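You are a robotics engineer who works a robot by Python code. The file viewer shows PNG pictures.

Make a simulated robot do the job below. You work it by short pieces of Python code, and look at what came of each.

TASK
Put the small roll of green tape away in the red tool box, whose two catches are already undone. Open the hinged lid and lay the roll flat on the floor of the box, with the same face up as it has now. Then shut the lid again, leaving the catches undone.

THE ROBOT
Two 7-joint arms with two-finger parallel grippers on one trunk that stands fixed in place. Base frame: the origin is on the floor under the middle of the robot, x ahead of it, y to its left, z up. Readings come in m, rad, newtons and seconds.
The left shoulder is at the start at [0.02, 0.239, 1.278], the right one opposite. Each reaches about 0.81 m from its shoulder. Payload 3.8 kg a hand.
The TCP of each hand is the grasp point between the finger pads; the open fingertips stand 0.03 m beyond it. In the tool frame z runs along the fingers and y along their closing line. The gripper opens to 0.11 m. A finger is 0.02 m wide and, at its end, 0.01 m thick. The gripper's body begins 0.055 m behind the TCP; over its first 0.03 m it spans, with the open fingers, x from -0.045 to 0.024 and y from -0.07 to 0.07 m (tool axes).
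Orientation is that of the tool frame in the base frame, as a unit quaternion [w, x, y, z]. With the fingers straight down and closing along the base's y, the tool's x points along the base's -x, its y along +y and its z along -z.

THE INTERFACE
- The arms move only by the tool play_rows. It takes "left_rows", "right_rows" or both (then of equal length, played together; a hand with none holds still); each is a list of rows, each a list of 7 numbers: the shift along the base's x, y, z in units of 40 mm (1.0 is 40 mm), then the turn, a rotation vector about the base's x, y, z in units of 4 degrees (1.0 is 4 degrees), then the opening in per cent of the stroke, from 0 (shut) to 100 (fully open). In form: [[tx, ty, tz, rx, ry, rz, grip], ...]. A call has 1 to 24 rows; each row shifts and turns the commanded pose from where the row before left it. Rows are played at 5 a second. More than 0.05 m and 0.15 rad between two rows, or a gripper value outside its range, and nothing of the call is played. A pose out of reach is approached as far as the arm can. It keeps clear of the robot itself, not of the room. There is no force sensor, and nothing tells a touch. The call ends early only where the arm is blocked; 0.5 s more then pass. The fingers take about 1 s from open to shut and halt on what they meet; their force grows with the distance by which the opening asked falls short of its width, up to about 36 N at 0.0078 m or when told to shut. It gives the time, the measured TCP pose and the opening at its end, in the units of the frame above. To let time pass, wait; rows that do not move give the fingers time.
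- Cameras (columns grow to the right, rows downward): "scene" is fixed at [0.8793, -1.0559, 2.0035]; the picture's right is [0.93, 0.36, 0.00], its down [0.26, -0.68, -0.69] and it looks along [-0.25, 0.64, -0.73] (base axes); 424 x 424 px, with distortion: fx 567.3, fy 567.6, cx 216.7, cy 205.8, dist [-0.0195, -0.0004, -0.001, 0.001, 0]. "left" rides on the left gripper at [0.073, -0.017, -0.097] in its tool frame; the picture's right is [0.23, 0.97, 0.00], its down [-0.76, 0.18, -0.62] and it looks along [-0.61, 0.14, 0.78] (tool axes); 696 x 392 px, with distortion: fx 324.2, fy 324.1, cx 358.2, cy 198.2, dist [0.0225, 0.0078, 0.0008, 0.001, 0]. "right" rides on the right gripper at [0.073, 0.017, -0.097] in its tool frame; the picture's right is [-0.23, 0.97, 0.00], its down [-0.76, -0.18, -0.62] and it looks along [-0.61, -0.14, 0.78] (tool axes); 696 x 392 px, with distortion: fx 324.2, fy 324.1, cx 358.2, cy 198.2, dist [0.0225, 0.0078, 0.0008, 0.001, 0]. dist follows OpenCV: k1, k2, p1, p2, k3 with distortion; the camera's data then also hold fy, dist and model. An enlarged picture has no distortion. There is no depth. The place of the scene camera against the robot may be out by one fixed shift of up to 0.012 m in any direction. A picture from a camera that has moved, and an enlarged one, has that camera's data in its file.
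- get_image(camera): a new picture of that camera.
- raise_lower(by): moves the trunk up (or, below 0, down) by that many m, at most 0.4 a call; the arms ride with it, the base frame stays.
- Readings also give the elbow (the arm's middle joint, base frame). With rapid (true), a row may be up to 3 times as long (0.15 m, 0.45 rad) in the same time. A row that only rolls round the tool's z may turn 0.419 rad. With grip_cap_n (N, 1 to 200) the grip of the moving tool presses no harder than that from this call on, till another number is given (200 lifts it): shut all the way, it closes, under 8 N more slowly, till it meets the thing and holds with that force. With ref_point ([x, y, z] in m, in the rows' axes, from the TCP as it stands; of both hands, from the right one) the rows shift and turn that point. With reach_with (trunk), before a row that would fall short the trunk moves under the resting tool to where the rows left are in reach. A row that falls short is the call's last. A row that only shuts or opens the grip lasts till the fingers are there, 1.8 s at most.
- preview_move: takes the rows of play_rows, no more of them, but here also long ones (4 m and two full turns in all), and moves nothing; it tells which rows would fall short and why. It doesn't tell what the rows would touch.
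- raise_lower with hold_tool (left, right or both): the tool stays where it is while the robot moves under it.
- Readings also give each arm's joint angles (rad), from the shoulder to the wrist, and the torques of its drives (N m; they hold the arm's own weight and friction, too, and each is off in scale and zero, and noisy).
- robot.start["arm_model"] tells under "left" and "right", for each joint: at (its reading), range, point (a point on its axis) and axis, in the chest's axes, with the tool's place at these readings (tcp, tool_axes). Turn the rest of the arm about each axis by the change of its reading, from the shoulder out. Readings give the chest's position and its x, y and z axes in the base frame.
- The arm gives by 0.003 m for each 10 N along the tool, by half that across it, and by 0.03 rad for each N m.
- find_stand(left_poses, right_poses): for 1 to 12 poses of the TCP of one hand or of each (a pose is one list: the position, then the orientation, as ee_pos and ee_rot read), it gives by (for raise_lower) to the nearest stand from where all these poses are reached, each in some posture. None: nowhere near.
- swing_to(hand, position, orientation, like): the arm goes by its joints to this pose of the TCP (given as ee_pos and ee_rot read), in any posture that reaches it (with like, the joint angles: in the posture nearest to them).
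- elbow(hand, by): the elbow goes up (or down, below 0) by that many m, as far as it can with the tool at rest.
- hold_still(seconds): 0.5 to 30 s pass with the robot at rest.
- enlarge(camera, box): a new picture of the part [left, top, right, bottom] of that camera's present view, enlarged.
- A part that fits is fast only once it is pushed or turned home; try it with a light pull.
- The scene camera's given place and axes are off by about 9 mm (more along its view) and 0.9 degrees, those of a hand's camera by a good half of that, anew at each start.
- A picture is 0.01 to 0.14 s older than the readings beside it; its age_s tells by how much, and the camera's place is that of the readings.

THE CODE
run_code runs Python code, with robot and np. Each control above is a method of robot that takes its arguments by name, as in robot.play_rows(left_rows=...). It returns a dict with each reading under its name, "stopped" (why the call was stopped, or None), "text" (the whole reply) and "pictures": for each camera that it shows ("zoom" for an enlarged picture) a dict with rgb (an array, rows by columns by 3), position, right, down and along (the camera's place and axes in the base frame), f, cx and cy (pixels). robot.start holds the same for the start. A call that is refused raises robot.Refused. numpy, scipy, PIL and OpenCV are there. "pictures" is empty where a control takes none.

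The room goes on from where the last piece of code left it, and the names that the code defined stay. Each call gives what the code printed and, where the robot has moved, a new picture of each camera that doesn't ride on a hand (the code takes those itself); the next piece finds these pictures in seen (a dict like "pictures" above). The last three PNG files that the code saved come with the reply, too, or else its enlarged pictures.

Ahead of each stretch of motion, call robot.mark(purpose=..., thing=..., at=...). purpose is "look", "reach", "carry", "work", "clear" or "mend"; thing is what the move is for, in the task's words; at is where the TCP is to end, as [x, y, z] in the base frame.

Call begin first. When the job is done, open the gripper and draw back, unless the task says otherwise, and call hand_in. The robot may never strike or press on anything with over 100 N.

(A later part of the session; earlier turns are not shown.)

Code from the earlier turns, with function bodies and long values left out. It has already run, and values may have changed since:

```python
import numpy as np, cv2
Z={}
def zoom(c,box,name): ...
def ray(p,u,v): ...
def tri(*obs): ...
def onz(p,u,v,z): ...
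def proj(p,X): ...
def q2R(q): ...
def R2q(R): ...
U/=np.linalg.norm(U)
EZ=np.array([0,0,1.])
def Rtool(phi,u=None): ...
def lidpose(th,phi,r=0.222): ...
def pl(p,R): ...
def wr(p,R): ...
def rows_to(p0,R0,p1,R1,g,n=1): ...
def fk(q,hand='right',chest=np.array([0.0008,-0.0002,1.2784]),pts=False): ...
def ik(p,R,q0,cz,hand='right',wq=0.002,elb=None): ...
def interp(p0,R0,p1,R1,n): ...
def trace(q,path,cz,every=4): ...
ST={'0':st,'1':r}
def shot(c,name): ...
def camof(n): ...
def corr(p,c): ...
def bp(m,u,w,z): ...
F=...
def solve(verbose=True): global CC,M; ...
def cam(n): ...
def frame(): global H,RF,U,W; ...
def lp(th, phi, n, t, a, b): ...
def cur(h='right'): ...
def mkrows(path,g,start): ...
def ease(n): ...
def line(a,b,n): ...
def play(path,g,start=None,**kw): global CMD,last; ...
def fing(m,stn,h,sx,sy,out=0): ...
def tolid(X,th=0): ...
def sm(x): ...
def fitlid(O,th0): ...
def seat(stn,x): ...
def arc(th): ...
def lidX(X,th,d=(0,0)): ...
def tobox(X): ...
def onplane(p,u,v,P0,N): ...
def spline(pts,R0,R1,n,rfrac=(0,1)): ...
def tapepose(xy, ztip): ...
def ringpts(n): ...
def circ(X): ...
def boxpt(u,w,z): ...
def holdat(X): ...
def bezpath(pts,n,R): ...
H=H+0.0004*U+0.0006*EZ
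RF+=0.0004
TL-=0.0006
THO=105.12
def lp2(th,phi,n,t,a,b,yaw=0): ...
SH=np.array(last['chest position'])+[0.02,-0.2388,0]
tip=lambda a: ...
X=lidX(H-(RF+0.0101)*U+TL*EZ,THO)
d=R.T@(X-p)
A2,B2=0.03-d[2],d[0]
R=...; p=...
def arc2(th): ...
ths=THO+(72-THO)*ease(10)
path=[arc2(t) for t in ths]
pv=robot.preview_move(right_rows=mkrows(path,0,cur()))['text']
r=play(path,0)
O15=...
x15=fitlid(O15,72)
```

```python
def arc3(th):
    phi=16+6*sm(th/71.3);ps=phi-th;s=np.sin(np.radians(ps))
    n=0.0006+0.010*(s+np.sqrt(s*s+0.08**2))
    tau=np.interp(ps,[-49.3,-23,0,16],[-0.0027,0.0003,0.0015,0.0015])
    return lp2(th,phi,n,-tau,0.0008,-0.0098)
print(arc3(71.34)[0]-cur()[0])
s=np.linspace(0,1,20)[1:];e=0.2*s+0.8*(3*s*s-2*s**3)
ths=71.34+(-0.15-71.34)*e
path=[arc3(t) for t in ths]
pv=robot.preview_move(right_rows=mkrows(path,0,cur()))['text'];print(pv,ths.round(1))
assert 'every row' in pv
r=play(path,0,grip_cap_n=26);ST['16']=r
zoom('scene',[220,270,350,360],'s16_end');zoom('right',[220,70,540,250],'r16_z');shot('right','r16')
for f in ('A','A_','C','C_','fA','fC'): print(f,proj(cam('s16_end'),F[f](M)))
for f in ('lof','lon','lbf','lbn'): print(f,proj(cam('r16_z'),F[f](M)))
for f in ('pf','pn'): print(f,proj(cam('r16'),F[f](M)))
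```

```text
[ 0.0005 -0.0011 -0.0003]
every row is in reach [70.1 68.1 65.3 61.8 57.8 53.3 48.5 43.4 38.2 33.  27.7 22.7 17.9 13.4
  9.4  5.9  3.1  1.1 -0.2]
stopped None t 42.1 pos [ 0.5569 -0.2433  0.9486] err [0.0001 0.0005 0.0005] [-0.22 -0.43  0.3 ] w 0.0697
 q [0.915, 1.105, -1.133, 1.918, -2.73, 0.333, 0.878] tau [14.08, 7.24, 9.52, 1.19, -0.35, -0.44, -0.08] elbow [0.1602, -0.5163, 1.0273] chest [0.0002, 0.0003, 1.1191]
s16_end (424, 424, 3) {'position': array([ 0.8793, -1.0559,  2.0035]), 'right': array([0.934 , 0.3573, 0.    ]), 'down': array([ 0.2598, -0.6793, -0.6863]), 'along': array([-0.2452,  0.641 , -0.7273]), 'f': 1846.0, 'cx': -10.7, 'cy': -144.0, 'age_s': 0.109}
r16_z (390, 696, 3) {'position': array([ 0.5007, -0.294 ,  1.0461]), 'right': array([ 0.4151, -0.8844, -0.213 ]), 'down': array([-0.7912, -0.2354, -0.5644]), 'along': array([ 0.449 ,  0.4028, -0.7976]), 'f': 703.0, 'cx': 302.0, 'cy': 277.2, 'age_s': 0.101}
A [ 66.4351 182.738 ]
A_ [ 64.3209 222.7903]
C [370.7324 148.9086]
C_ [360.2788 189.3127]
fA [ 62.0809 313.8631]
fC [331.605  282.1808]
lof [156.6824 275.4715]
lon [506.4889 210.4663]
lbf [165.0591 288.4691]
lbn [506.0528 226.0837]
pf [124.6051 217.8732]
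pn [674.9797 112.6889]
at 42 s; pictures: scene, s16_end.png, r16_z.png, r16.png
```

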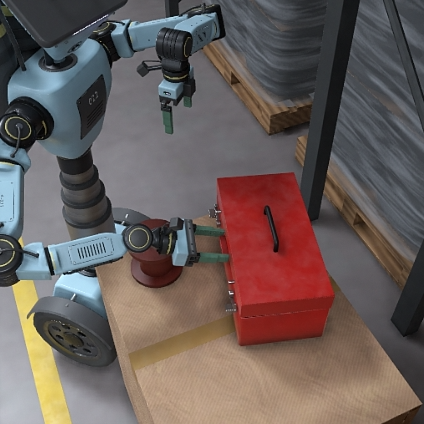

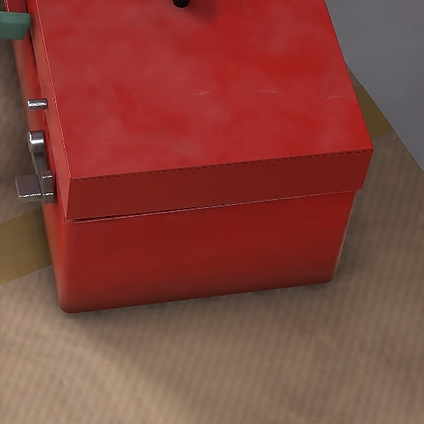

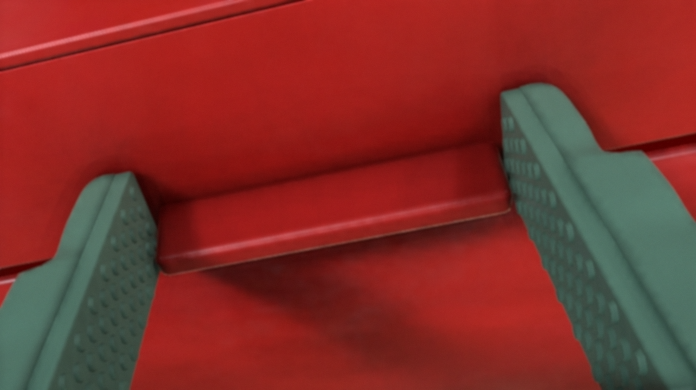

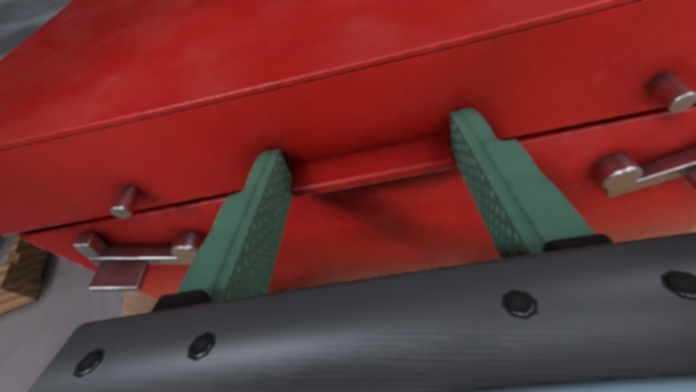

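```python
c=cur();dn=(c[0]-0.0042*EZ,c[1])
r=play(line(c,dn,2)+[dn],0)
c=cur()
endp=c[0]-0.075*U+0.10*EZ
robot.mark(purpose='clear',thing='lid of the red tool box',at=list(map(float,endp)))
path=[c]+spline([c[0],c[0]-0.05*c[1][:,2],endp],c[1],c[1],7)
r=play(path,[85,88,92,96,100,100,100,100],grip_cap_n=200);ST['17']=r
zoom('scene',[220,270,350,360],'s17_end');zoom('scene',[110,160,350,380],'s17');shot('right','r17')
print(np.abs(Z['s17_end']['rgb'].astype(float)-Z['zs_end']['rgb']).mean())
for f in ('pf','pn','lof','lon'): print(f,proj(cam('r17'),F[f](M)))
```

```text
stopped None t 42.8 pos [ 0.5563 -0.2434  0.9453] err [-0.0006 -0.0001  0.0009] [-0.02  0.07 -0.02] w 0.0697
 q [0.867, 1.094, -1.08, 1.913, -2.691, 0.337, 0.819] tau [13.44, 6.66, 9.9, 1.15, -0.57, -0.29, 0.02] elbow [0.1594, -0.5111, 1.0166] chest [0.0001, 0.0003, 1.1186]
stopped None t 45.0 pos [ 0.4924 -0.2842  1.0459] err [ 0.0019 -0.0049  0.0006] [-0.04  0.34  0.34] w 0.1096
 q [0.887, 1.391, -0.901, 2.176, -2.258, 0.412, 0.613] tau [9.17, 6.15, 7.75, 0.43, -0.22, -0.87, -0.03] elbow [0.0908, -0.5517, 1.0821] chest [-0.0002, -0.0001, 1.1181]
s17_end (424, 424, 3) {'position': array([ 0.8793, -1.0559,  2.0035]), 'right': array([0.934 , 0.3573, 0.    ]), 'down': array([ 0.2598, -0.6793, -0.6863]), 'along': array([-0.2452,  0.641 , -0.7273]), 'f': 1846.0, 'cx': -10.7, 'cy': -144.0, 'age_s': 0.11}
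s17 (424, 424, 3) {'position': array([ 0.8793, -1.0559,  2.0035]), 'right': array([0.934 , 0.3573, 0.    ]), 'down': array([ 0.2598, -0.6793, -0.6863]), 'along': array([-0.2452,  0.641 , -0.7273]), 'f': 999.0, 'cx': 188.5, 'cy': 98.3, 'age_s': 0.11}
3.0275528064554407
pf [249.815  201.2243]
pn [530.6101 150.4643]
lof [340.5734 190.6458]
lon [425.8034 175.4688]
at 45 s; pictures: scene, s17_end.png, s17.png, r17.png
```

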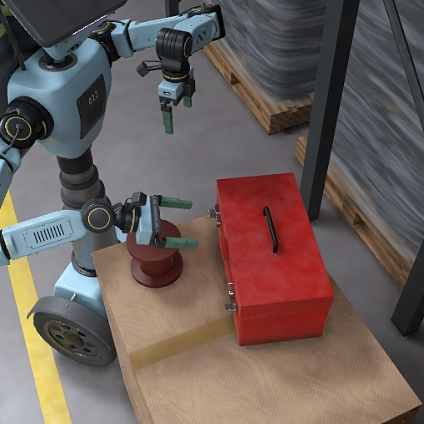

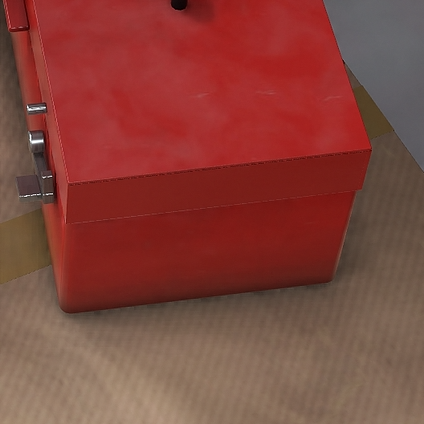

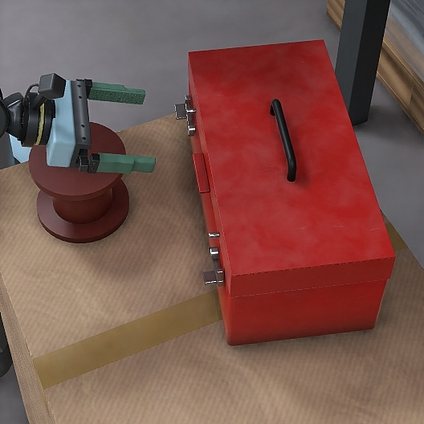

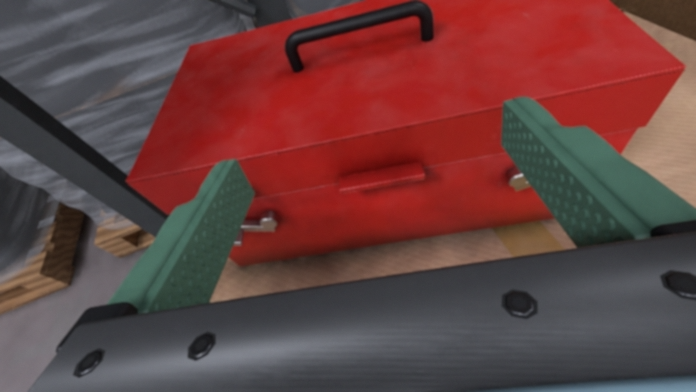

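Request:
hand_in()

```text
Handed in.
```

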